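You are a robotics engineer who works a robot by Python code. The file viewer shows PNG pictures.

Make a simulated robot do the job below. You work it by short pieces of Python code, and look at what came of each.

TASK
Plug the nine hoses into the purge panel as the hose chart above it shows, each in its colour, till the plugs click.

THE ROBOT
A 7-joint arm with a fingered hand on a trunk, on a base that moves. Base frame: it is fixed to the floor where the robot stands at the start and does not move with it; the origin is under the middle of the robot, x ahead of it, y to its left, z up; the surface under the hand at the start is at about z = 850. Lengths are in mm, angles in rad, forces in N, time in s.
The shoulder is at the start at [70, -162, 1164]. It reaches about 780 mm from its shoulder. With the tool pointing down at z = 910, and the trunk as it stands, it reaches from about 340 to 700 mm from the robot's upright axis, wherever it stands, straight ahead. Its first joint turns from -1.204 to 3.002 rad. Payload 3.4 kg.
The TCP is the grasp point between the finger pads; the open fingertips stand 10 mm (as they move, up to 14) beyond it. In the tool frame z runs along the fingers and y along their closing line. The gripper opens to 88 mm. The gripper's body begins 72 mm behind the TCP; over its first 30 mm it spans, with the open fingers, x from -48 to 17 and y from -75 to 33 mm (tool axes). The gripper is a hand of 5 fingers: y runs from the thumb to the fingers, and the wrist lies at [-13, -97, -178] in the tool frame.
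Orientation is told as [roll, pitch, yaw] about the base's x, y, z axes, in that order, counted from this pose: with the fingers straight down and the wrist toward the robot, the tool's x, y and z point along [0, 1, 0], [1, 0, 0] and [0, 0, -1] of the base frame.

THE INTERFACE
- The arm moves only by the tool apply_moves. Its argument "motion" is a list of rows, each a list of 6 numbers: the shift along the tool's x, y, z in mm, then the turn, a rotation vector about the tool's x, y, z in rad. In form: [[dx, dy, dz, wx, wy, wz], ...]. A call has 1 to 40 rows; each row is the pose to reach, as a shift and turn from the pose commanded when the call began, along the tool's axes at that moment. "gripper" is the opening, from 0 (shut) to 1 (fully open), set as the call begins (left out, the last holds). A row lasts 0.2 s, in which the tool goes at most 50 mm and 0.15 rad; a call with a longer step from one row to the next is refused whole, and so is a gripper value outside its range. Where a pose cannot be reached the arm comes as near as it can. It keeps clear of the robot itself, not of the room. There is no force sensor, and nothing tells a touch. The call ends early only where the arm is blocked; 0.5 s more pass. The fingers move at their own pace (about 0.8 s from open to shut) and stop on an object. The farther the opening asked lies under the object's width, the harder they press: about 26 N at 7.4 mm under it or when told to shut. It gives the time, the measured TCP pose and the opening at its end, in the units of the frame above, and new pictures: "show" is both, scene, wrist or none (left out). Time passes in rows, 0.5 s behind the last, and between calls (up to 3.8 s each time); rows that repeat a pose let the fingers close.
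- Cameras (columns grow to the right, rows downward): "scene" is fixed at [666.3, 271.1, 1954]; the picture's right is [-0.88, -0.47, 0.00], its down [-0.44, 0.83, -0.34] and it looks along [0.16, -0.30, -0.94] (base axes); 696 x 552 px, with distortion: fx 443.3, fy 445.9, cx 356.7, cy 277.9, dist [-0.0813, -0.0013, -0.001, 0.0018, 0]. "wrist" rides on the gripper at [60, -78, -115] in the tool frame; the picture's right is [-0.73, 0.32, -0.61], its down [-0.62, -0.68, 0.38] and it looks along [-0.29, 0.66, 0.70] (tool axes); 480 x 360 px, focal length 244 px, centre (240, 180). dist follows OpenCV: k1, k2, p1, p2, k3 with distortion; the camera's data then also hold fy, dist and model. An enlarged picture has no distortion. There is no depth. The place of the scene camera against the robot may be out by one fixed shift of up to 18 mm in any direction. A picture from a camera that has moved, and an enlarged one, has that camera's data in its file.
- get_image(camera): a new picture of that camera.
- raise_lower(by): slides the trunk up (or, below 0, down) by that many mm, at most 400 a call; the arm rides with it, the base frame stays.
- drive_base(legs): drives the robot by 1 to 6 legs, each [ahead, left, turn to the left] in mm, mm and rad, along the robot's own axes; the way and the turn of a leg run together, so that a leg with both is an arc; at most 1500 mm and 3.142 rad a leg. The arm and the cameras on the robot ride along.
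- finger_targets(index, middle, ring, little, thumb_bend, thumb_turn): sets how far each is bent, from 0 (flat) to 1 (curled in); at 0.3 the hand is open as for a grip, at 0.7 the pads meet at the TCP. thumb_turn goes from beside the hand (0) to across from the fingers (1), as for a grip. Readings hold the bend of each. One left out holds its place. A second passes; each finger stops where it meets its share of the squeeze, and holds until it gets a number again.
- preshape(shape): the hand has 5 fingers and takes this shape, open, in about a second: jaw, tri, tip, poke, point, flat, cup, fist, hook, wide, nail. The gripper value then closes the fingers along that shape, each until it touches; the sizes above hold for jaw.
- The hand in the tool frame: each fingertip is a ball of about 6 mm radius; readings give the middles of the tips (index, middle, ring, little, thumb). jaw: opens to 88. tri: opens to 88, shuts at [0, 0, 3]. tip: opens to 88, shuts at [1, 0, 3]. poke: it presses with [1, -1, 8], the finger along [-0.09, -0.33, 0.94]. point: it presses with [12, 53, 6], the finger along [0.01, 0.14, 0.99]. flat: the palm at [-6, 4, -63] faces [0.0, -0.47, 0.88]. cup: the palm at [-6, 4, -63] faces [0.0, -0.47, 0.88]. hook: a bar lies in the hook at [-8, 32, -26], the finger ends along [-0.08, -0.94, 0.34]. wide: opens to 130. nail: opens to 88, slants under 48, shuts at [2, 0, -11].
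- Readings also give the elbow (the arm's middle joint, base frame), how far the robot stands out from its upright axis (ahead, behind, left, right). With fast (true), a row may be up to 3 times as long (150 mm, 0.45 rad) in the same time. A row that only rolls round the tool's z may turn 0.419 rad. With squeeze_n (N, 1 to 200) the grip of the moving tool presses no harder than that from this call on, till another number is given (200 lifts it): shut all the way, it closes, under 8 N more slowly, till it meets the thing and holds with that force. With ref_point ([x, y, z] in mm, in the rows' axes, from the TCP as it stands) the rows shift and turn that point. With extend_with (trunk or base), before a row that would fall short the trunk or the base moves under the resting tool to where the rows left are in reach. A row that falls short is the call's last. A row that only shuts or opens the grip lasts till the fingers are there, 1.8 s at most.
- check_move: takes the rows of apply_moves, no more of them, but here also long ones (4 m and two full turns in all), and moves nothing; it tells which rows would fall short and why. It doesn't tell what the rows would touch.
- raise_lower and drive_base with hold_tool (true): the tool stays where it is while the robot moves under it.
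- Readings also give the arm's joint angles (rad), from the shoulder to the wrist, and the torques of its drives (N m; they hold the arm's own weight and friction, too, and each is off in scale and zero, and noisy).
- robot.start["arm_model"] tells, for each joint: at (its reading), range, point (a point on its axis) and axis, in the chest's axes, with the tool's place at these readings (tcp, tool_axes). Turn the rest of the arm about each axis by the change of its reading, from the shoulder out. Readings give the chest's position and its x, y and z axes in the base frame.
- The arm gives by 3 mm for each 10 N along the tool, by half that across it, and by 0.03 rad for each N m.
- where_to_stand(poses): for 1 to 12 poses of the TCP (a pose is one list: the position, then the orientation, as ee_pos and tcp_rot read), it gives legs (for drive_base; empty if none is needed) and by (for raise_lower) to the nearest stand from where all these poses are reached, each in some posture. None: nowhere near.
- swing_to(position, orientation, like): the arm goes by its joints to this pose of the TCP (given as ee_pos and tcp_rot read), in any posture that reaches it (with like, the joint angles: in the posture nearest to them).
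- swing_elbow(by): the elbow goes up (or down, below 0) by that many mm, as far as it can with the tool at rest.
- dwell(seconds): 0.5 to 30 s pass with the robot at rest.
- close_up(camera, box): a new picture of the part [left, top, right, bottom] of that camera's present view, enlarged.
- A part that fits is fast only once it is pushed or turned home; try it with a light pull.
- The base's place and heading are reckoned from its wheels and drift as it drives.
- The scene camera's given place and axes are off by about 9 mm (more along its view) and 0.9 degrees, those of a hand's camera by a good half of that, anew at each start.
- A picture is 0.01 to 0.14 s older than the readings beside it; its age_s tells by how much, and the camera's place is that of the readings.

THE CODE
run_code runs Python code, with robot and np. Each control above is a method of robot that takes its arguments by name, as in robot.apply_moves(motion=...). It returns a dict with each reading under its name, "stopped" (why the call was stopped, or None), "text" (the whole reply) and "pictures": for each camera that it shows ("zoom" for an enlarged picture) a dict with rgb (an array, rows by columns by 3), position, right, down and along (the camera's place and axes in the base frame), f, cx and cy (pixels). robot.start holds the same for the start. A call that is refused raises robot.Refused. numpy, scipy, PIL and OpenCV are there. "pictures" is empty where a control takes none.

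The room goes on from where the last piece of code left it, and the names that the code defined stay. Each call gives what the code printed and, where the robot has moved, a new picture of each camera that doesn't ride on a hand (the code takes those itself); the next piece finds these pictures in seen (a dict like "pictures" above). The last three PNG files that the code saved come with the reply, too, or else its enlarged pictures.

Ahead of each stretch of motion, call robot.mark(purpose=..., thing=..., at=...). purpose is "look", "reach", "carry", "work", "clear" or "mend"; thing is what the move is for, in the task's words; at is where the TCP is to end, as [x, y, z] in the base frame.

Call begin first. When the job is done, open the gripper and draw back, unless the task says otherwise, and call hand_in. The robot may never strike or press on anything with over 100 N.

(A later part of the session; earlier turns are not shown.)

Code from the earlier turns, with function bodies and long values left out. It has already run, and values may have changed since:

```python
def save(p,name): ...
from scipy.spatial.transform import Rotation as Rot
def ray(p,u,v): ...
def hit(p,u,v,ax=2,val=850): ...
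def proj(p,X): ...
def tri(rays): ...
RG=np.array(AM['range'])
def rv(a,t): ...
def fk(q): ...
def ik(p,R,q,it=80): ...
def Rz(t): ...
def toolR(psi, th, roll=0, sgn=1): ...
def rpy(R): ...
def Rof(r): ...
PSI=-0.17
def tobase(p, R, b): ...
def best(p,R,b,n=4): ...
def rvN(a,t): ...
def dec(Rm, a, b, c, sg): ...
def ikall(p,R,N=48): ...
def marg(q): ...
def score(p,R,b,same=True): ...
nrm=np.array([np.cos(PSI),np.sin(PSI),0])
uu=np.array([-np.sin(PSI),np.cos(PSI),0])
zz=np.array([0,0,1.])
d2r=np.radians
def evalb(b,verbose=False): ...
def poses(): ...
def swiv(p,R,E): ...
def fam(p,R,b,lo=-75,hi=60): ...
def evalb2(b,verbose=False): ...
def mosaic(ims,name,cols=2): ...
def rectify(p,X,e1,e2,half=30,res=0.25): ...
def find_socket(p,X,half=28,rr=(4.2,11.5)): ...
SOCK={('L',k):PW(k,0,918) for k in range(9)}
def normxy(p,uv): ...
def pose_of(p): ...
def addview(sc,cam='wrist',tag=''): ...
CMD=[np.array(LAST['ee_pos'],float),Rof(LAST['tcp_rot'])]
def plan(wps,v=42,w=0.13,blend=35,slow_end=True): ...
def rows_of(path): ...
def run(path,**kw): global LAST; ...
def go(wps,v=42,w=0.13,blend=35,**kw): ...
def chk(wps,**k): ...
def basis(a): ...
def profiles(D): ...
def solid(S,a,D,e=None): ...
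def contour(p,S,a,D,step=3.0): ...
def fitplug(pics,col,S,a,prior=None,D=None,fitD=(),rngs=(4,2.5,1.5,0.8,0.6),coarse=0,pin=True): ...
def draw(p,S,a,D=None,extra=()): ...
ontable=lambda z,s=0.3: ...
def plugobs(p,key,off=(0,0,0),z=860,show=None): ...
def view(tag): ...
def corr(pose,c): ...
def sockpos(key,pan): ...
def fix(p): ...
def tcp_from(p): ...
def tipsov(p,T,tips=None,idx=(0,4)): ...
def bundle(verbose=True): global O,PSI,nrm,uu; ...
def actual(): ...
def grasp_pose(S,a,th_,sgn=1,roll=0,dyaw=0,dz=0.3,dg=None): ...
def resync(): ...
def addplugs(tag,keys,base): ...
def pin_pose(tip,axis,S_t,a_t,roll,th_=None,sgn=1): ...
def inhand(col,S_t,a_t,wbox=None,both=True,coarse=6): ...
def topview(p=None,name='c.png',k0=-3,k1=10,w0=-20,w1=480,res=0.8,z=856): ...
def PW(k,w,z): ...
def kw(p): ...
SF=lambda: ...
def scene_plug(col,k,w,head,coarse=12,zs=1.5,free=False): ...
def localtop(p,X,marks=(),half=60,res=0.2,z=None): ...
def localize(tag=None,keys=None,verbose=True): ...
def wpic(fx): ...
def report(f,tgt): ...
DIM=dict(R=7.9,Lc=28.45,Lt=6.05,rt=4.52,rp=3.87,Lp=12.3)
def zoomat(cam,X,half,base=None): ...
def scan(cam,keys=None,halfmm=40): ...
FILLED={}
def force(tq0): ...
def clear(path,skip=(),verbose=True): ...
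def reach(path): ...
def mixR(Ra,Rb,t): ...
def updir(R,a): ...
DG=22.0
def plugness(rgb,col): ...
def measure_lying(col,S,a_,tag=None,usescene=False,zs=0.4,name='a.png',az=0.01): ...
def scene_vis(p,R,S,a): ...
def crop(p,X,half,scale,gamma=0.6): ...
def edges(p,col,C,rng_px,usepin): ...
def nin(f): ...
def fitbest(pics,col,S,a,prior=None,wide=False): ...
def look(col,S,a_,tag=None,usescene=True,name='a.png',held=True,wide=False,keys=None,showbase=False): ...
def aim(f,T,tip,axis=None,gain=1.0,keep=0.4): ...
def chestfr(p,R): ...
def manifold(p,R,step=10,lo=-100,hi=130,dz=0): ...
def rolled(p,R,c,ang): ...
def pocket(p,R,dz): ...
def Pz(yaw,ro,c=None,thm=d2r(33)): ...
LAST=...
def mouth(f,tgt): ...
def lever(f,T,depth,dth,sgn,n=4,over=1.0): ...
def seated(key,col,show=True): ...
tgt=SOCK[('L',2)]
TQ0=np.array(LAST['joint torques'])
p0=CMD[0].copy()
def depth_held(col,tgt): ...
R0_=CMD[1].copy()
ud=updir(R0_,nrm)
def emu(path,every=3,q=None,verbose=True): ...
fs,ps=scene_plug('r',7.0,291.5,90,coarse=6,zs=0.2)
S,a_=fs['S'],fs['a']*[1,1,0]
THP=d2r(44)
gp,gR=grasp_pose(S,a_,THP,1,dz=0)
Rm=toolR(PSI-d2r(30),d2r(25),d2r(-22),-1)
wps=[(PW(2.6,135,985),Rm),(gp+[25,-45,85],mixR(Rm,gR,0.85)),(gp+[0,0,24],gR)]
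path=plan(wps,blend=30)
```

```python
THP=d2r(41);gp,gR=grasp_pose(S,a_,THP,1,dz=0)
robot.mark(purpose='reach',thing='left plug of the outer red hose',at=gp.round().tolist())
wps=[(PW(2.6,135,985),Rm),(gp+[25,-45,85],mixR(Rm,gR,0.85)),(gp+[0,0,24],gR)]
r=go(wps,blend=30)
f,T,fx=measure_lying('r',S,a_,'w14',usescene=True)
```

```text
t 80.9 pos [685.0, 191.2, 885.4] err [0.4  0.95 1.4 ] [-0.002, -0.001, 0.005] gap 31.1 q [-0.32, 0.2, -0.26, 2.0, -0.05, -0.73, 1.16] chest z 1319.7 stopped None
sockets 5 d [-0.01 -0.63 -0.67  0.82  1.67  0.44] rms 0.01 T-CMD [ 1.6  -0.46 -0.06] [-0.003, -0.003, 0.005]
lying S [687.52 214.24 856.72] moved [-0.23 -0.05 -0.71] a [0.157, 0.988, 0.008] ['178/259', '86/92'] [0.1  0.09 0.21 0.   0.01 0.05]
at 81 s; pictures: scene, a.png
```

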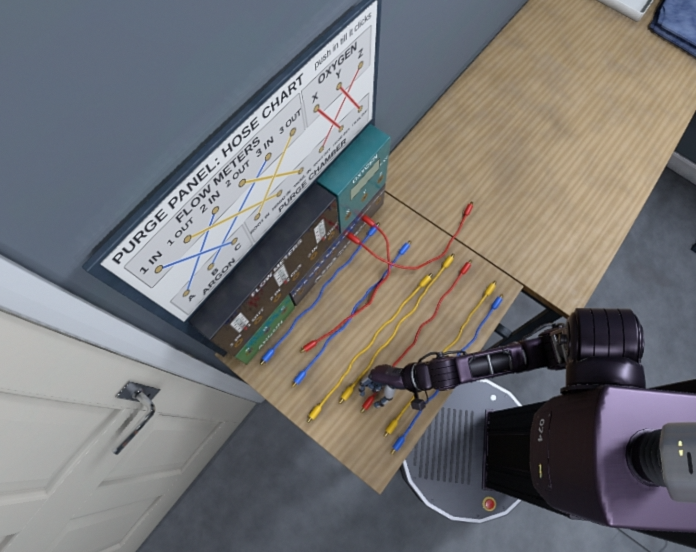

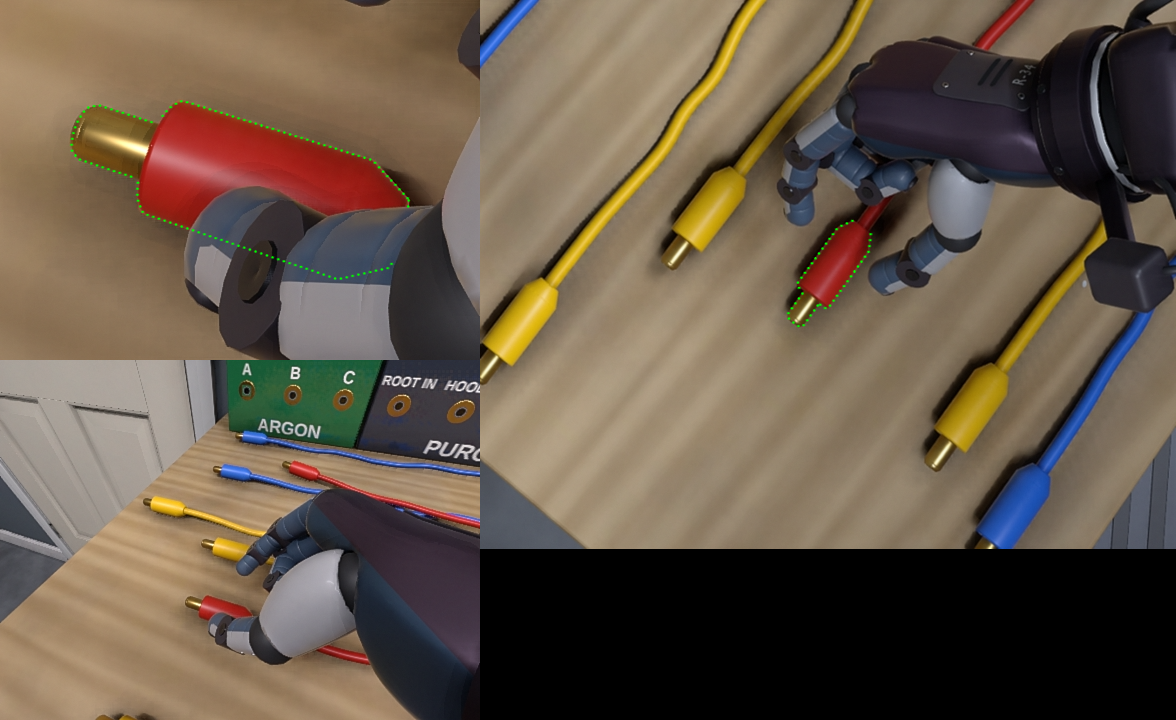

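```python
def grasp(S,a_,th_,sgn,roll=0,dyaw=0,T=None,squeeze=22,dz=-2.8):
    gp,gR=grasp_pose(S,a_,th_,sgn,roll,dyaw,dz=dz)
    if T is not None: gp=gp-0.5*(T[0]-CMD[0])*[1,1,0]
    r=go([(gp,gR)],v=14);r=run([(CMD[0],CMD[1])],gripper=0.0,squeeze_n=squeeze)
    print(LAST['fingertips'][0],LAST['fingertips'][4])
S=f['S'].copy()
grasp(S,a_,THP,1,T=T)
f,T,fx=look('r',S,a_)
tgt=SOCK[('L',0)]
def nominal(thm,sgn,dg=22.5):
    at=np.array([sgn*np.cos(thm),0,np.sin(thm)]);return dict(St=np.array([0,-0.7,2.8])+dg*at,at=at,theta=thm)
nm=nominal(d2r(36),1)
pp,RR=pin_pose(tgt-12*nrm,nrm,nm['St'],nm['at'],d2r(58),d2r(36),1)
wps=[(CMD[0]+[0,0,40],CMD[1]),(PW(4.6,185,945),toolR(PSI+d2r(62),d2r(39),d2r(25))),(PW(1.6,105,962),toolR(PSI+d2r(18),d2r(37),d2r(52))),(pp-22*nrm+[0,0,14],RR),(pp,RR)]
path=plan(wps,v=44,blend=30);clear(path);reach(path+[(pp+d*nrm,RR) for d in(15,32)]);emu(path);print(scene_vis(pp,RR,tgt-24*nrm,nrm))
```

```text
t 82.2 pos [684.3, 192.4, 859.5] err [0.73 1.97 3.01] [-0.002, -0.001, 0.003] gap 31.5 q [-0.3, 0.23, -0.31, 1.89, -0.11, -0.63, 1.25] chest z 1319.7 stopped None
t 83.0 pos [684.7, 190.7, 858.6] err [1.13 0.27 2.11] [-0.002, -0.001, 0.005] gap 19.2 q [-0.3, 0.23, -0.31, 1.89, -0.11, -0.63, 1.25] chest z 1320.2 stopped None
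[0.0, 11.5, 2.0] [1.4, -12.6, 1.0]
sockets 4 d [-0.12  0.13 -0.76 -1.17  0.92 -0.44] rms 0.01 T-CMD [ 1.49 -0.26  0.45] [-0.003, -0.002, 0.004]
S [688.68 214.01 856.85] ['191/251', '70/91'] R 7.90 | tool a [ 0.76 -0.    0.65] theta 40.4 dg 22.6 tips beyond axis 0.4 gap 19.2 sd [0.12 0.09 0.2  0.43 0.75]
18 rows {'panel': (38.7, 17, 'tTip'), 'table': (25.8, 0, 'little'), 'plugs': (33.7, 14, 'iTip', ('L', 1))}
every row is in reach
  row 3 [-0.3   0.31 -0.19  2.1   0.06 -0.92  1.32] err 0.0 swivel -66
  row 6 [-0.21  0.42  0.05  2.11  0.36 -1.22  1.48] err 0.0 swivel -56
  row 9 [-0.23  0.49  0.3   2.02  0.59 -1.29  1.64] err 0.0 swivel -51
  row 12 [-0.25  0.56  0.5   1.86  0.78 -1.32  1.79] err 0.0 swivel -48
  row 15 [-0.19  0.59  0.68  1.57  0.87 -1.31  1.82] err 0.0 swivel -51
  row 18 [ 0.02  0.62  0.76  1.14  0.82 -1.22  1.67] err 0.0 swivel -62
[27. 16.  6.]
at 83 s; pictures: scene, a.png
```

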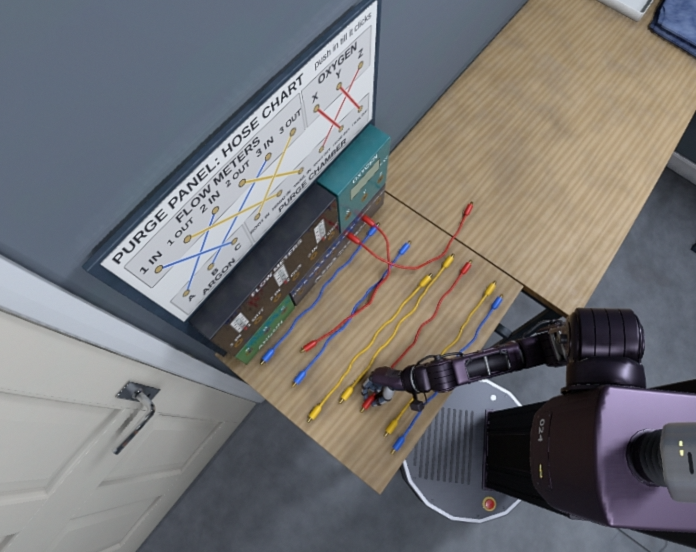

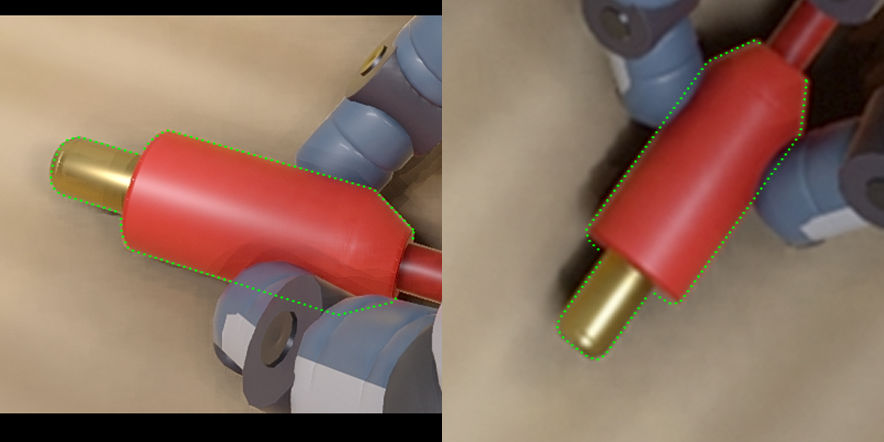

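```python
robot.mark(purpose='carry',thing='red hose plug to TRAIL OUT',at=(pp+24*nrm).round().tolist())
r=run(path)
if r['finger_gap']>1.5:
    f,T,fx=look('r',nm,None,'w15',wide=True);report(f,tgt);mouth(f,tgt);TQ0=np.array(LAST['joint torques'])
topview(k0=-6)
```

```text
t 87.3 pos [851.8, -268.0, 913.9] err [-0.19 -0.78  3.74] [-0.002, 0.0, 0.005] gap 13.6 q [-0.16, 0.78, 0.52, 1.18, 1.08, -1.04, 1.85] chest z 1318.3 stopped None
sockets 1 d [ 0.59 -0.52 -0.08  0.62  0.93  0.27] rms 0.02 T-CMD [-0.75 -1.24  2.11] [-0.005, -0.001, 0.006]
S [ 875.95 -272.16  911.81] ['184/254', '60/78'] R 7.93 | tool a [0.83 0.01 0.56] theta 34.3 dg 22.8 tips beyond axis -0.4 gap 13.6 sd [0.1  0.08 0.16 0.36 0.67]
tip from socket: left -3.35 up 2.34 depth -11.70 | axis left -1.4 up 0.4 deg
axis meets face at left -3.64 up 2.43, 11.7 mm to go
at 87 s; pictures: scene, a.png, c.png
```

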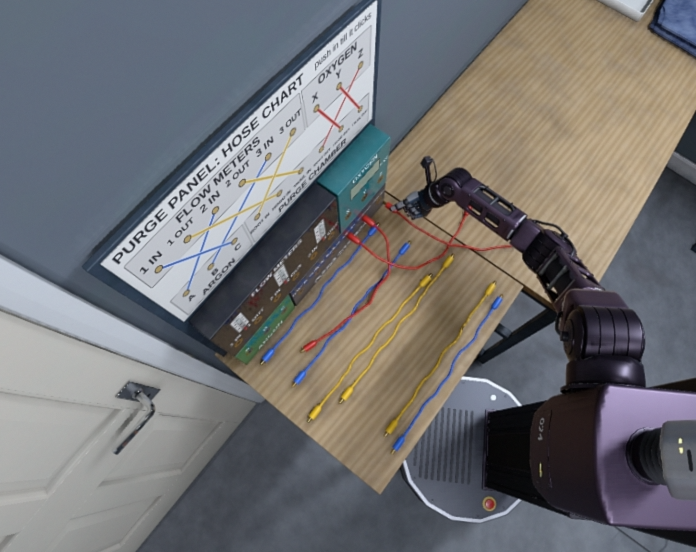

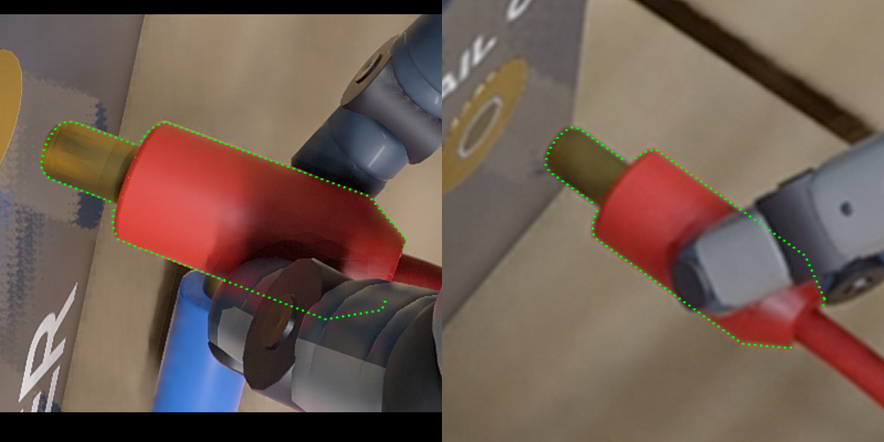

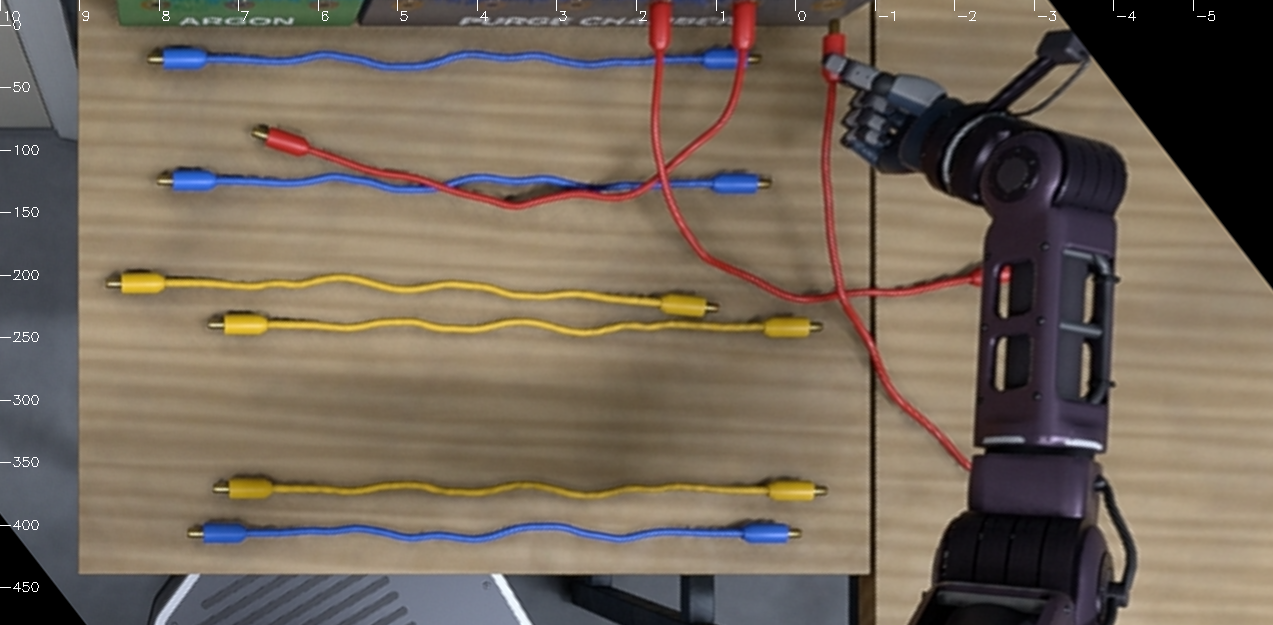

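```python
def feed(f,T,tgt,depth=5.0,axis=None,gain=1.0,keep=0.3,creep=(0,0,0)):
    ax=nrm if axis is None else axis
    pp,RR=aim(f,T,tgt-np.array(creep),ax,gain,keep)
    d0=(f['tip']-tgt)@nrm
    path=[(pp+min(-4.5,max(d0*0.6,-12))*ax,mixR(CMD[1],RR,min(1,0.13/max(1e-6,np.linalg.norm(Rot.from_matrix(RR@CMD[1].T).as_rotvec()))))),(pp-3.5*ax,RR),(pp-2*ax,RR),(pp+depth*0.3*ax,RR),(pp+depth*ax,RR)]
    return path
robot.mark(purpose='work',thing='red hose plug into TRAIL OUT',at=(tgt-23*nrm).round().tolist())
path=feed(f,T,tgt,5)
r=run(path);f,T,fx=look('r',f,None);report(f,tgt);print(force(TQ0))
```

```text
t 88.8 pos [867.7, -266.9, 909.8] err [-0.66  1.69  0.22] [0.003, -0.001, -0.002] gap 15.7 q [-0.05, 0.8, 0.46, 1.06, 1.09, -1.04, 1.78] chest z 1318.3 stopped None
sockets 0 d [ 0.09  0.63 -0.02 -0.71  0.11 -0.03] rms 0.00 T-CMD [-0.31  0.37 -0.04] [0.004, -0.001, -0.001]
S [ 891.61 -271.21  910.02] ['176/257', '55/79'] R 7.89 | tool a [ 0.83 -0.02  0.56] theta 33.9 dg 22.0 tips beyond axis 0.5 gap 15.7 sd [0.11 0.09 0.17 0.38 0.69]
tip from socket: left 0.60 up 0.79 depth 3.57 | axis left 0.1 up 1.6 deg
[ 6.15 -1.1  -0.13]
at 89 s; pictures: scene, a.png
```

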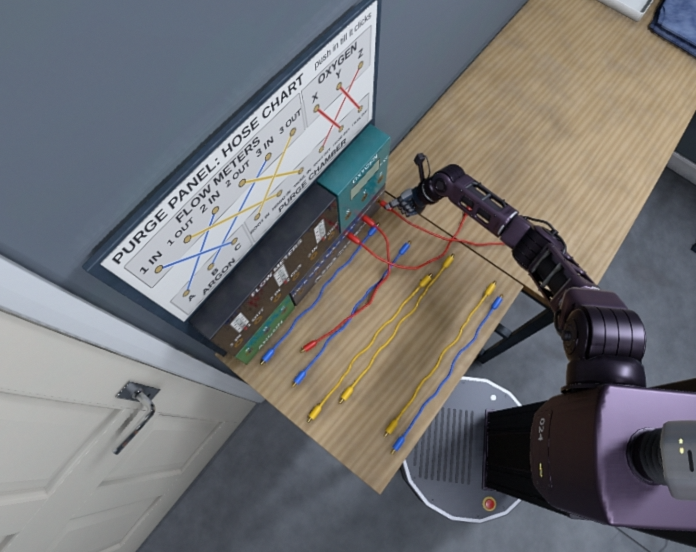

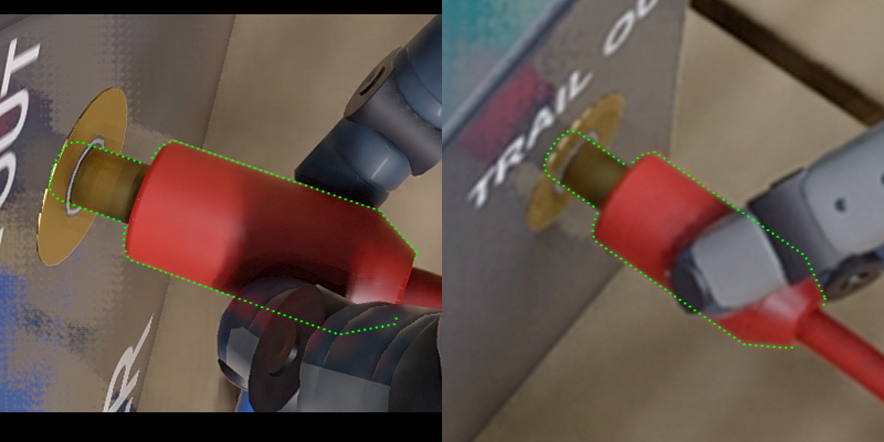

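```python
def press(f,T,tgt,cmd_depth=20.0,dth=0.0,sgn=1,n=5):
    c_t=f['St']-f['dg']*f['at'];c0=CMD[0]+CMD[1]@c_t;ca=T[0]+T[1]@c_t
    lat=tgt-ca;lat=lat-nrm*(lat@nrm)
    ax=(tgt+(cmd_depth-DIM['Lp']-f['dg'])*nrm-c0)@nrm
    out=[]
    for s in np.arange(1,n+1)/n:
        sl=min(1,s*2);Rn=CMD[1]@rv(np.array([0,1.,0]),sgn*dth*sl);out.append((c0+lat*sl+ax*s*nrm-Rn@c_t,Rn))
    return out
path=press(f,T,tgt,19.5);clear(path)
r=run(path,gripper=0.0,squeeze_n=26)
g,T=depth_held('r',tgt)
```

```text
5 rows {'panel': (7.0, 4, 'tTip'), 'table': (37.8, 0, 'iDIP'), 'plugs': (39.0, 0, 'tTip', ('L', 1))}
t 90.6 pos [877.0, -272.7, 909.1] err [-6.59 -0.89 -0.61] [0.001, 0.006, -0.001] gap 12.4 q [0.04, 0.82, 0.42, 0.95, 1.09, -1.04, 1.73] chest z 1320.7 stopped None
gap 5.09 ['131/287', '4/79'] lag (in,left,up) [5.73 1.96 0.58] F [12.68 -0.09  2.4 ]
at 91 s; pictures: scene, a.png
```

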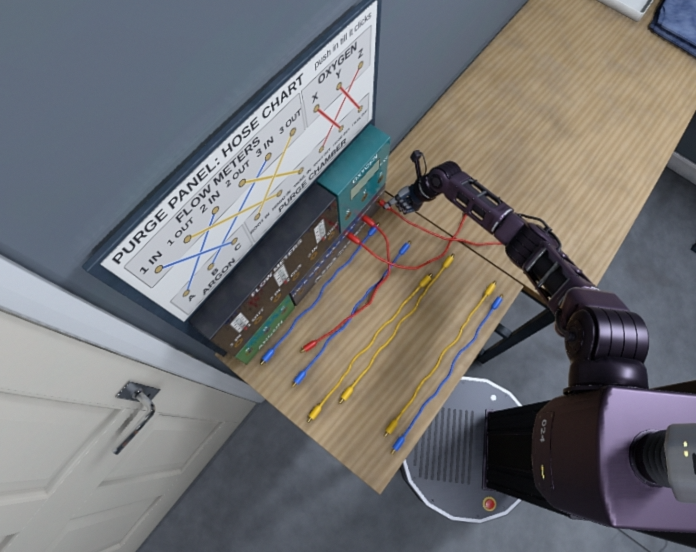

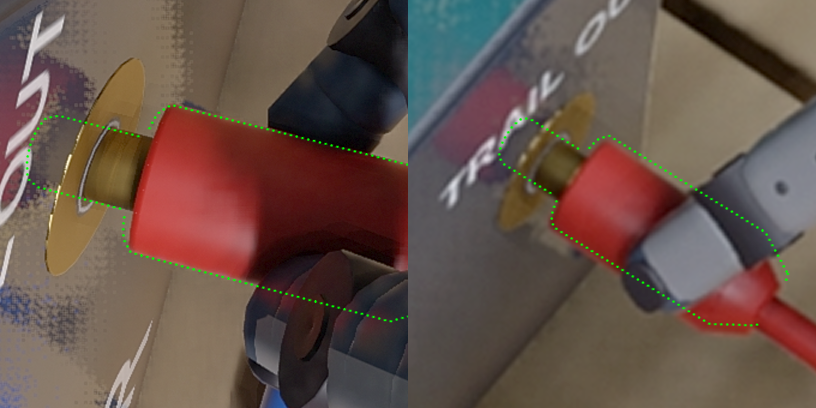

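```python
f,T,fx=look('r',tgt-5.5*nrm,nrm,held=False);report(f,tgt);mouth(f,tgt);print(LAST['fingertips'],force(TQ0),LAST['joint torques'],TQ0)
```

```text
sockets 1 d [ 0.06  0.28 -0.11 -0.37  0.05 -0.06] rms 0.00 T-CMD [-5.96 -0.95 -0.57] [0.001, 0.007, 0.0]
S [ 894.88 -272.68  908.51] ['169/259', '44/80'] R 7.93 | tool a [ 0.84 -0.13  0.53] theta 32.2 dg 18.9 tips beyond axis -0.8 gap 12.4 sd [0.09 0.11 0.21 0.43 0.87]
tip from socket: left 0.15 up 0.51 depth 6.94 | axis left 2.1 up 7.3 deg
axis meets face at left -0.11 up -0.38, -7.0 mm to go
[[0.0, 11.5, 2.0], [-6.7, -0.7, -50.1], [-20.8, -2.5, -55.0], [-31.4, -4.9, -59.0], [-6.1, -9.3, 0.6]] [12.68 -0.09  2.4 ] [7.15, 17.02, 4.66, 7.71, 0.85, 3.68, 0.19] [ 1.78 12.75  3.76  5.1   0.15  0.34  0.09]
at 91 s; pictures: a.png
```

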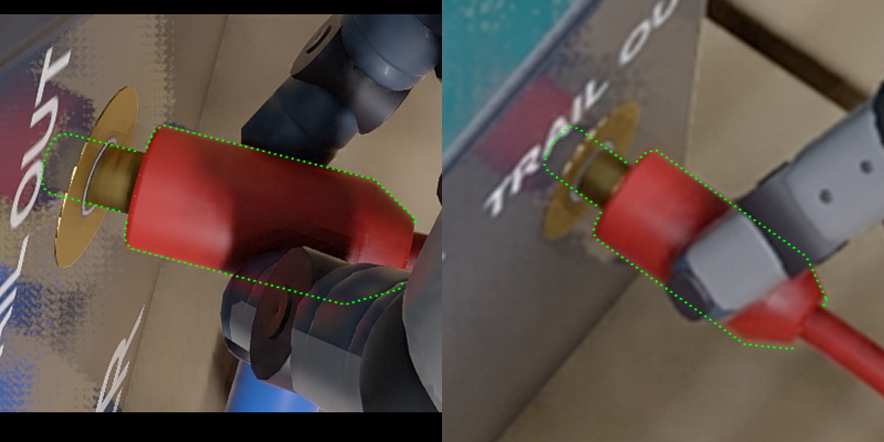

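```python
lat=(f['a']-nrm*(f['a']@nrm))*28*1.15;print(lat)
p0=CMD[0].copy()
r=run([(p0+lat*0.5-1.0*nrm,CMD[1]),(p0+lat-0.5*nrm,CMD[1]),(p0+lat+1.5*nrm,CMD[1])])
f,T,fx=look('r',tgt-1*nrm,nrm,held=False);report(f,tgt);print(LAST['fingertips'],force(TQ0),LAST['joint torques'])
```

```text
[0.2  1.16 4.08]
t 91.4 pos [878.1, -272.8, 912.0] err [-7.17 -1.9  -1.79] [-0.001, 0.011, -0.004] gap 11.7 q [0.04, 0.82, 0.41, 0.97, 1.08, -1.05, 1.74] chest z 1319.6 stopped None
sockets 1 d [ 0.34 -0.03 -0.48 -0.06  0.42 -0.07] rms 0.00 T-CMD [-6.56 -1.63 -2.73] [-0.001, 0.011, -0.004]
S [ 895.04 -272.71  908.77] ['164/257', '44/80'] R 7.91 | tool a [ 0.83 -0.11  0.55] theta 33.4 dg 18.1 tips beyond axis -0.8 gap 11.7 sd [0.1  0.1  0.2  0.44 0.9 ]
tip from socket: left 0.20 up 0.40 depth 7.14 | axis left 2.3 up 5.5 deg
[[0.5, 12.7, 2.4], [-6.7, -0.7, -50.1], [-20.8, -2.5, -55.0], [-31.4, -4.9, -59.0], [-7.0, -8.0, 0.3]] [ 3.53  3.77 14.64] [8.98, 18.84, 5.72, 10.47, 1.73, 4.2, 0.17]
at 91 s; pictures: scene, a.png
```

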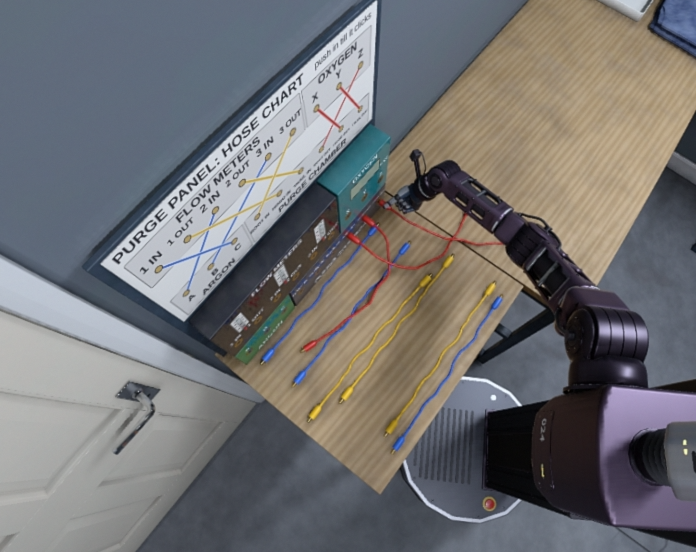

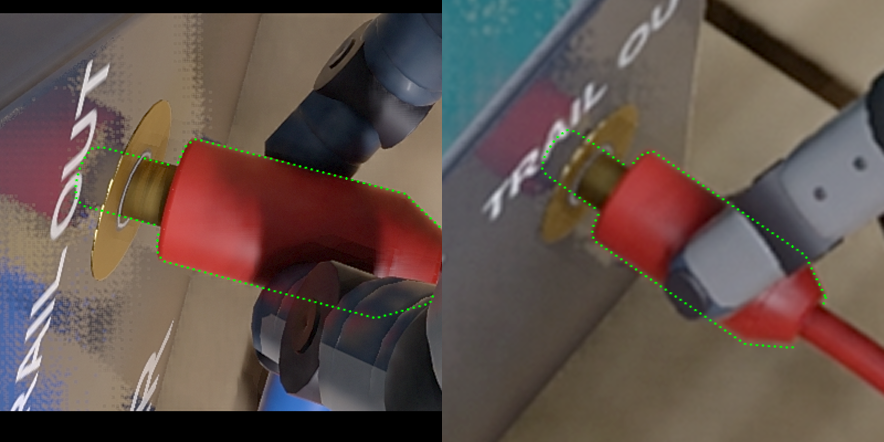

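```python
robot.mark(purpose='mend',thing='binding red plug in TRAIL OUT',at=(T[0]-6*nrm).round().tolist())
m_t=np.array([0,-0.7,2.0])
pn=tgt-(5.2+23.0)*nrm-CMD[1]@m_t
r=run([((CMD[0]+pn)/2,CMD[1]),(pn,CMD[1])],gripper=0.2)
f,T,fx=look('r',tgt-5*nrm,nrm,held=False);report(f,tgt);print(LAST['fingertips'],force(TQ0),LAST['joint torques'])
```

```text
t 93.1 pos [872.5, -269.8, 910.2] err [1.59 0.19 0.37] [-0.003, -0.003, -0.003] gap 20.8 q [-0.04, 0.81, 0.45, 1.05, 1.08, -1.04, 1.77] chest z 1318.5 stopped None
sockets 0 d [-0.38 -0.44  0.14  0.54 -0.45  0.09] rms 0.00 T-CMD [0.58 0.93 0.64] [-0.003, -0.003, -0.002]
S [ 894.88 -272.34  909.35] ['198/257', '41/78'] R 7.95 | tool a [ 0.84 -0.07  0.54] theta 32.7 dg 25.7 tips beyond axis 0.3 gap 20.8 sd [0.08 0.11 0.21 0.56 1.04]
tip from socket: left 0.17 up 0.83 depth 6.94 | axis left 0.6 up 4.9 deg
[[0.2, 15.0, 2.5], [-7.4, -2.4, -48.0], [-20.8, -4.0, -54.0], [-30.8, -5.5, -57.7], [-6.4, -11.9, -0.7]] [ 8.25 -1.31 -5.05] [2.7, 13.2, 3.37, 4.6, 0.29, 0.22, 0.04]
at 93 s; pictures: scene, a.png
```

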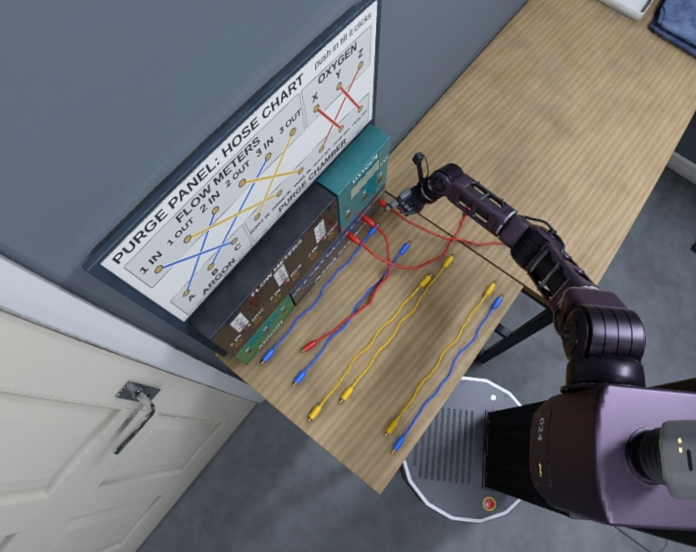

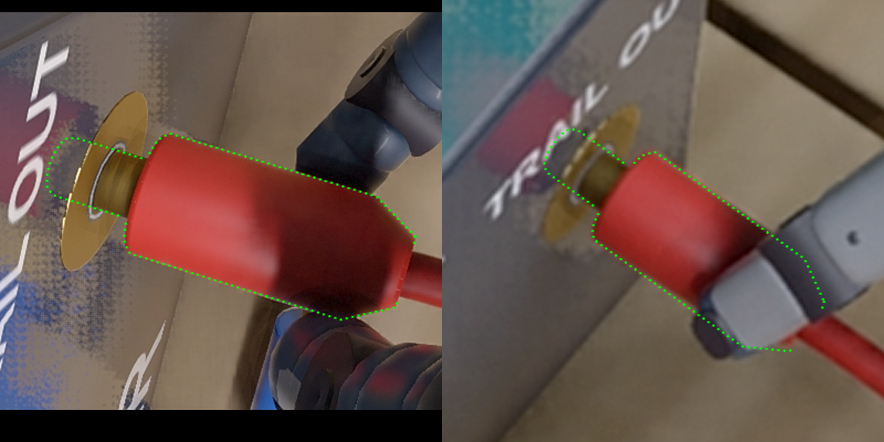

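```python
print(LAST['bend'])
r=robot.finger_targets(thumb_turn=0.93);LAST=r;print(r['bend'],r['fingertips'],r['finger_gap'])
fx,T=localize();pw=fx(robot.close_up(camera='wrist',box=[175,175,295,265])['pictures']['zoom']);mosaic([tipsov(pw,T),crop(fix(zoomat('scene',tgt,58,SF())),tgt-20*nrm,90,2,0.8)],'a.png')
```

```text
[0.61, 0.99, 1.0, 1.0, 0.6, 1.0]
[0.67, 0.95, 0.97, 0.98, 0.64, 0.94] [[1.4, 10.3, 1.2], [-6.7, -3.1, -42.3], [-20.4, -5.1, -48.2], [-30.3, -5.7, -54.2], [10.7, -10.7, 1.3]] 8.8
sockets 1 d [-0.68  0.2  -0.37 -0.32 -0.82  0.09] rms 0.01 T-CMD [ 0.95 -0.15  0.16] [-0.002, -0.005, -0.0]
at 95 s; pictures: scene, a.png
```

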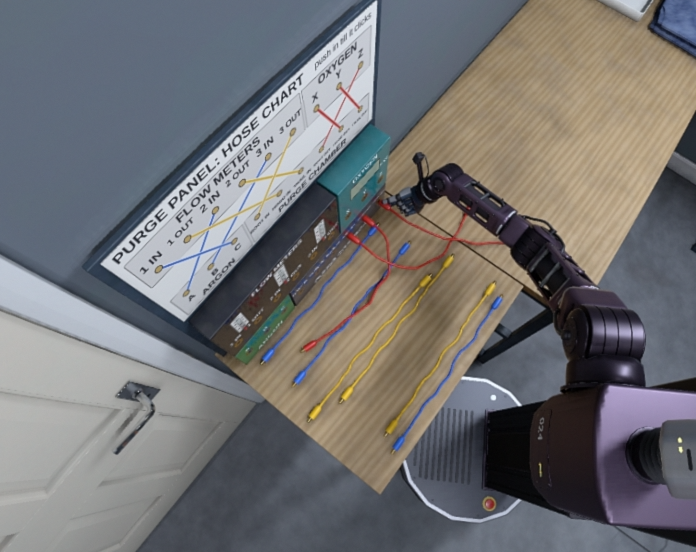

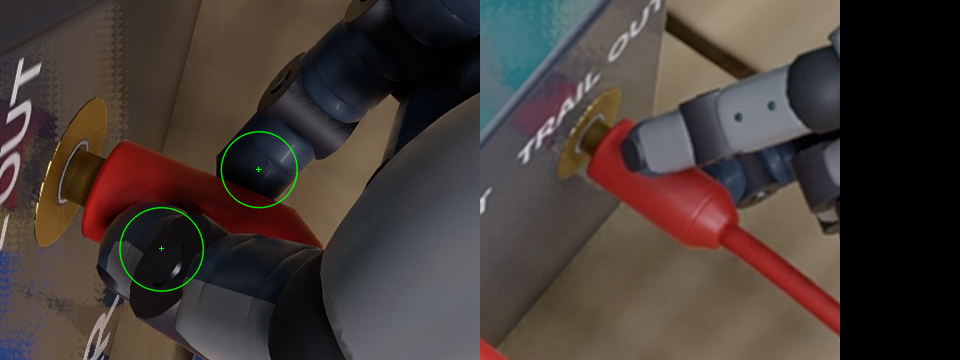

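```python
r=run([(CMD[0],CMD[1])],gripper=0.27,squeeze_n=16);print(r['bend'],r['fingertips'])
f,T,fx=look('r',tgt-5*nrm,nrm,held=False);report(f,tgt);print(LAST['joint torques'],f['St'],f['at'])
```

```text
t 95.9 pos [870.9, -267.7, 911.8] err [-0.01  2.29  1.97] [-0.003, -0.003, -0.003] gap 21.0 q [-0.04, 0.81, 0.45, 1.05, 1.08, -1.04, 1.77] chest z 1318.5 stopped None
[0.61, 0.94, 0.96, 0.97, 0.61, 0.97] [[1.1, 15.8, 3.1], [-7.3, -3.6, -40.8], [-21.6, -4.9, -48.0], [-31.0, -6.1, -53.0], [6.0, -17.5, 2.1]]
sockets 1 d [-0.59 -0.11 -0.53  0.06 -0.71  0.28] rms 0.02 T-CMD [0.93 0.57 0.4 ] [-0.003, -0.003, -0.002]
S [ 894.93 -272.18  909.09] ['175/255', '59/79'] R 7.87 | tool a [ 0.84 -0.03  0.55] theta 33.2 dg 18.7 tips beyond axis -2.1 gap 21.0 sd [0.09 0.1  0.18 0.35 0.65]
tip from socket: left 0.14 up 0.08 depth 6.99 | axis left -0.3 up 2.6 deg
[2.7, 13.71, 3.43, 4.62, 0.24, 0.29, 0.02] [18.12  0.51 14.6 ] [ 0.84 -0.03  0.55]
at 96 s; pictures: scene, a.png
```

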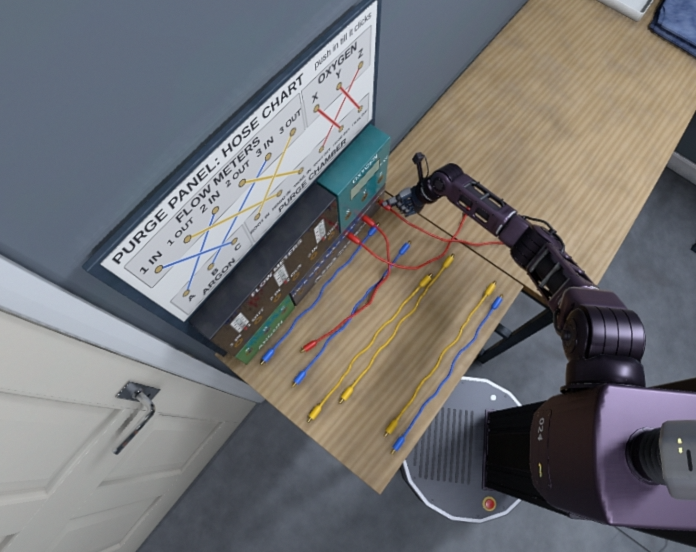

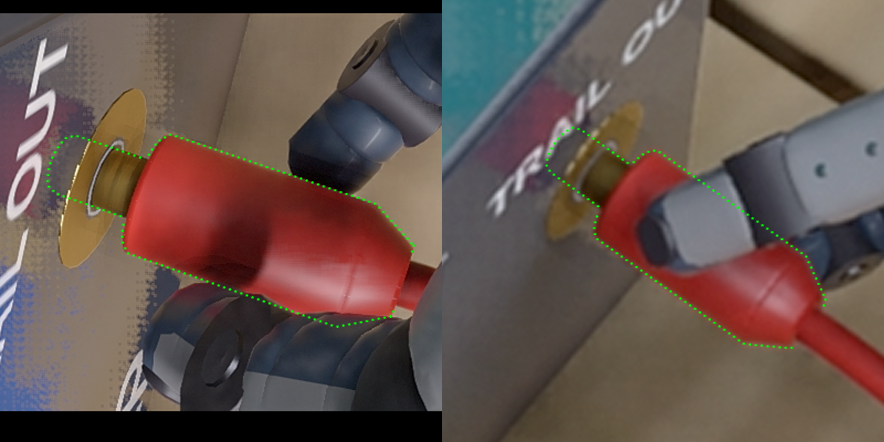

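```python
robot.mark(purpose='work',thing='red hose plug into TRAIL OUT',at=(tgt-23*nrm).round().tolist())
m_t=np.array([2.0,-0.8,2.6]);dn=-updir(CMD[1],nrm)
pn=tgt-(5.3+21.5)*nrm-CMD[1]@m_t+0.8*dn-0.5*(T[0]-CMD[0])
r=run([(pn,CMD[1])],gripper=0.0,squeeze_n=16);print(r['fingertips'][0],r['fingertips'][4])
r=run([(pn+d*nrm,CMD[1]) for d in(3,6,9)]);print(r['fingertips'][0],r['fingertips'][4])
f,T,fx=look('r',tgt-2*nrm,nrm,held=False);report(f,tgt);print(LAST['joint torques'])
```

```text
t 96.8 pos [872.2, -268.2, 909.2] err [2.13 0.83 0.43] [-0.002, -0.002, -0.002] gap 9.9 q [-0.04, 0.8, 0.45, 1.06, 1.08, -1.04, 1.78] chest z 1318.5 stopped None
[0.8, 10.1, 2.9] [1.3, -12.5, 2.1]
t 98.0 pos [873.9, -269.3, 909.5] err [-5.03  1.28  0.73] [-0.001, 0.004, 0.0] gap 8.1 q [-0.0, 0.81, 0.44, 1.01, 1.08, -1.04, 1.75] chest z 1319.8 stopped None
[-0.2, 11.4, 4.3] [-1.1, -10.9, 1.9]
sockets 1 d [-1.02  0.57 -0.5  -0.76 -1.09  0.15] rms 0.01 T-CMD [-5.12  0.34 -0.41] [-0.001, 0.002, -0.002]
S [ 895.41 -272.72  909.3 ] ['166/261', '28/80'] R 7.92 | tool a [ 0.86 -0.1   0.5 ] theta 29.8 dg 20.7 tips beyond axis 0.6 gap 8.1 sd [0.1  0.13 0.24 0.53 1.04]
tip from socket: left -0.45 up 1.33 depth 7.47 | axis left -1.0 up 7.4 deg
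[5.76, 16.92, 4.94, 7.03, 0.73, 2.62, 0.21]
at 98 s; pictures: scene, a.png
```

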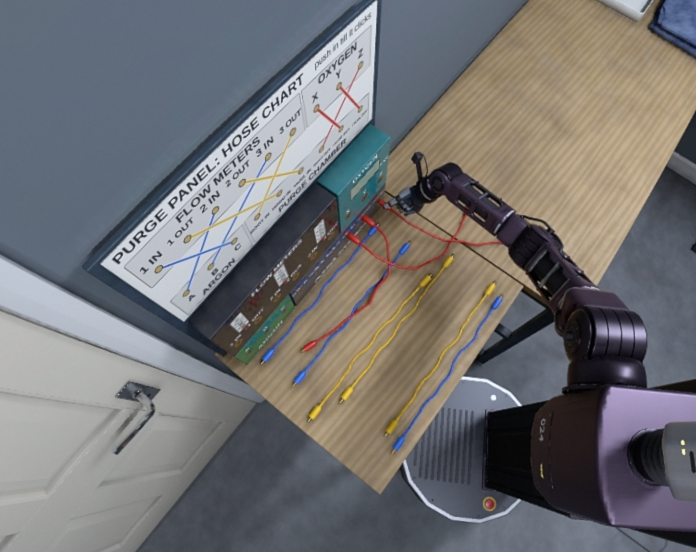

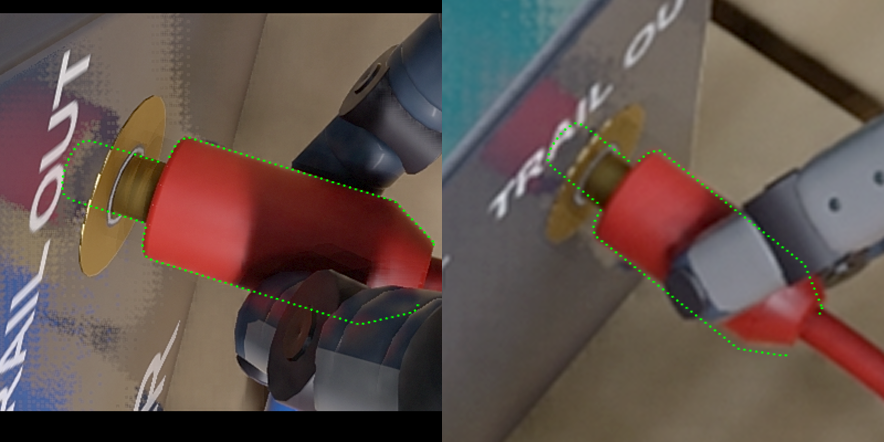

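```python
def force(tq0,pt=(0,-0.7,0)):
    x,Rx,P,A=fk(np.array(LAST['joint angles']));Cx=np.array(LAST['chest axes']).T;x=x+Rx@np.array(pt)
    J=np.cross(A,x-P)/1000;w=1/np.array([1,1,0.8,0.7,0.2,0.2,0.1]);F=Cx@np.linalg.lstsq(J*w[:,None],(np.array(LAST['joint torques'])-tq0)*w,rcond=None)[0]
    return np.array([F@nrm,F@uu,F[2]])
TQ0=np.array([2.7,13.5,3.4,4.7,0.25,0.28,0.03]);print('F',force(TQ0))
pw,ps=f['pics'];ims=[]
for up in(0,3,6):
    a0=nrm+d2r(up)*zz
    g=fitplug([pw,ps],'r',tgt-5.2*nrm,a0,lambda S,a:np.r_[(S+5.2*a-tgt)@uu/0.4,(S+5.2*a-tgt)[2]/0.4],rngs=(2,1.5,1,0.7,0.5));g['tip']=g['S']+DIM['Lp']*g['a'];report(g,tgt);print(g['info'])
    ims.append(draw(crop(ps,tgt-18*nrm,66,3,0.75),g['S'],g['a']))
mosaic(ims,'a.png',3)
```

```text
F [12.47 -0.35  1.  ]
tip from socket: left 0.03 up 0.42 depth 7.68 | axis left 0.7 up 4.3 deg
['152/259', '43/79']
tip from socket: left 0.03 up 0.43 depth 7.69 | axis left 0.7 up 4.3 deg
['152/259', '43/79']
tip from socket: left 0.02 up 0.45 depth 7.67 | axis left 0.6 up 4.4 deg
['152/259', '42/79']
at 98 s; pictures: a.png
```

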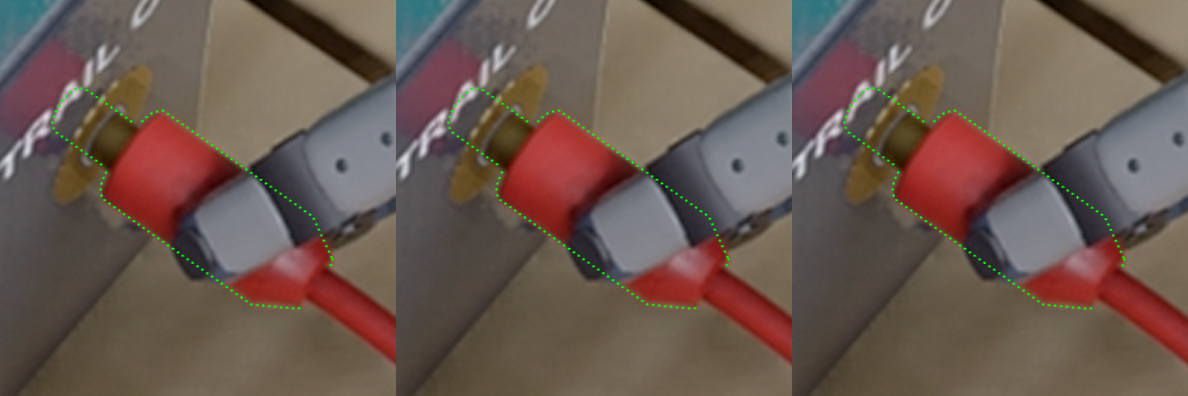

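```python
p0=CMD[0].copy();l=zz*3.0+0.5*uu
r=run([(p0+l*0.6,CMD[1]),(p0+l+0.5*nrm,CMD[1]),(p0+l+2.5*nrm,CMD[1]),(p0+l+4.5*nrm,CMD[1])])
def insocket(col,tgt,gaps=(0,2.5,5.5),name='a.png'):
    fx,T=localize(verbose=False);base=wpic(fx);minus=(T[1].T@nrm)[0]<0;cen=tgt-(26 if minus else 16)*nrm
    pw=fx(zoomat('wrist',cen,42 if minus else 52,base));ps=fix(zoomat('scene',tgt-12*nrm,58,SF()))
    def pr(S,a):
        t=(tgt+2*nrm-S)@nrm/(a@nrm);d=S+t*a-tgt;return np.r_[d@uu/0.25,d[2]/0.25,a@uu/0.1,a[2]/0.1]
    g=max([fitplug([pw,ps],col,tgt-d*nrm,nrm,pr,rngs=(2.5,2,1.5,1,0.7,0.5),pin=False) for d in gaps],key=nin)
    g['tip']=g['S']+DIM['Lp']*g['a'];g['St']=T[1].T@(g['S']-T[0]);g['at']=T[1].T@g['a'];tips=np.array(LAST['fingertips']);g['dg']=(g['St']-(tips[0]+tips[4])/2)@g['at'];g['gap']=-(g['S']-tgt)@nrm
    print('gap %.2f'%g['gap'],'lean left %.1f up %.1f'%(np.degrees(g['a']@uu),np.degrees(g['a'][2])),g['info'],'dg %.1f'%g['dg'],'lag',np.array([(CMD[0]-T[0])@v for v in(nrm,uu,zz)]),'F',force(TQ0),tips[0],tips[4])
    mosaic([draw(crop(pw,cen,180,1.14,0.7),g['S'],g['a']),draw(crop(ps,tgt-15*nrm,68,3,0.75),g['S'],g['a'])],name)
    return g,T
g,T=insocket('r',tgt)
```

```text
t 99.2 pos [878.5, -270.6, 910.6] err [-4.95  0.26 -1.17] [-0.001, 0.005, -0.003] gap 8.0 q [0.02, 0.82, 0.42, 0.99, 1.08, -1.05, 1.75] chest z 1319.4 stopped None
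gap -0.41 lean left 1.2 up -0.4 ['129/270', '36/80'] dg 21.0 lag [5.07 0.19 1.3 ] F [12.6  -0.06  3.03] [-0.2 11.4  4.3] [ -1.1 -10.9   1.9]
at 99 s; pictures: scene, a.png
```

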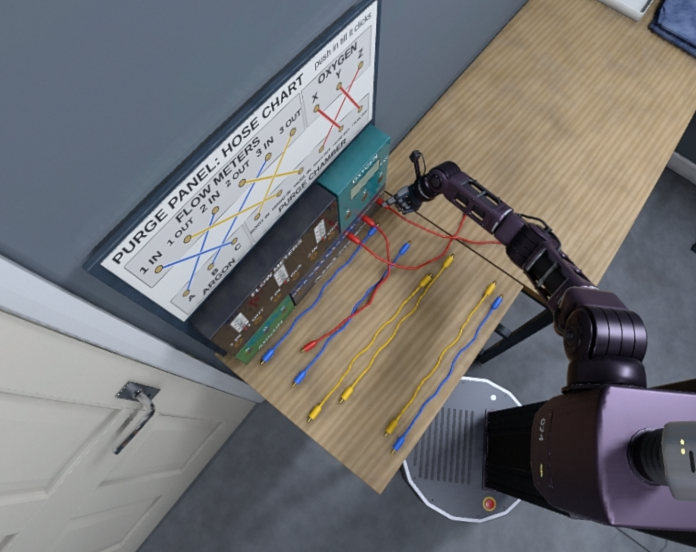

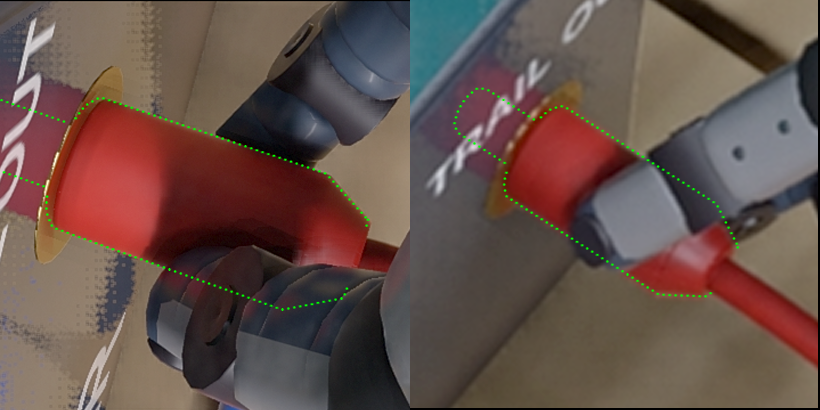

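```python
def pulltest(col,tgt,T,thing):
    lagv=CMD[0]-T[0];pn=T[0]-1.3*nrm
    robot.mark(purpose='work',thing='light pull on '+thing,at=(pn-3*nrm).round().tolist())
    r=run([(pn,CMD[1]),(pn-3.6*nrm,CMD[1])])
    g,T2=insocket(col,tgt,gaps=(0,3));return pn,g
pn,g=pulltest('r',tgt,T,'the red plug in TRAIL OUT')
FILLED[('L',0)]='r'
fs,ps=scene_plug('r',6.6,88,70,zs=0.3);S,a_=fs['S'],fs['a']*[1,1,0];a_/=np.linalg.norm(a_)
def showgrasp(ps,S,a_,name='b.png',op=21):
    side=np.cross(a_,zz);mosaic([draw(crop(ps,S-15*a_,100,2.5,0.9),S,a_),localtop(ps,S-15*a_,[(S-DG*a_+s*side*op,6.5) for s in(1,-1)],half=62,res=0.25)],name)
showgrasp(ps,S,a_)
```

```text
t 100.0 pos [877.3, -267.2, 911.0] err [3.7  2.14 0.52] [-0.003, -0.004, -0.002] gap 8.0 q [-0.02, 0.81, 0.45, 1.05, 1.08, -1.04, 1.78] chest z 1320.4 stopped None
gap -1.37 lean left -1.3 up -1.2 ['136/271', '39/79'] dg 22.2 lag [-3.38 -1.45 -0.36] F [-3.31  1.98  1.2 ] [-0.2 11.4  4.3] [ 1.9 -9.9  2.2]
r S [885.55 158.98 857.43] kw [ 6.65 88.55] head 71.4 [ 0.48  0.88 -0.  ] ['78/88']
at 100 s; pictures: scene, a.png, b.png
```

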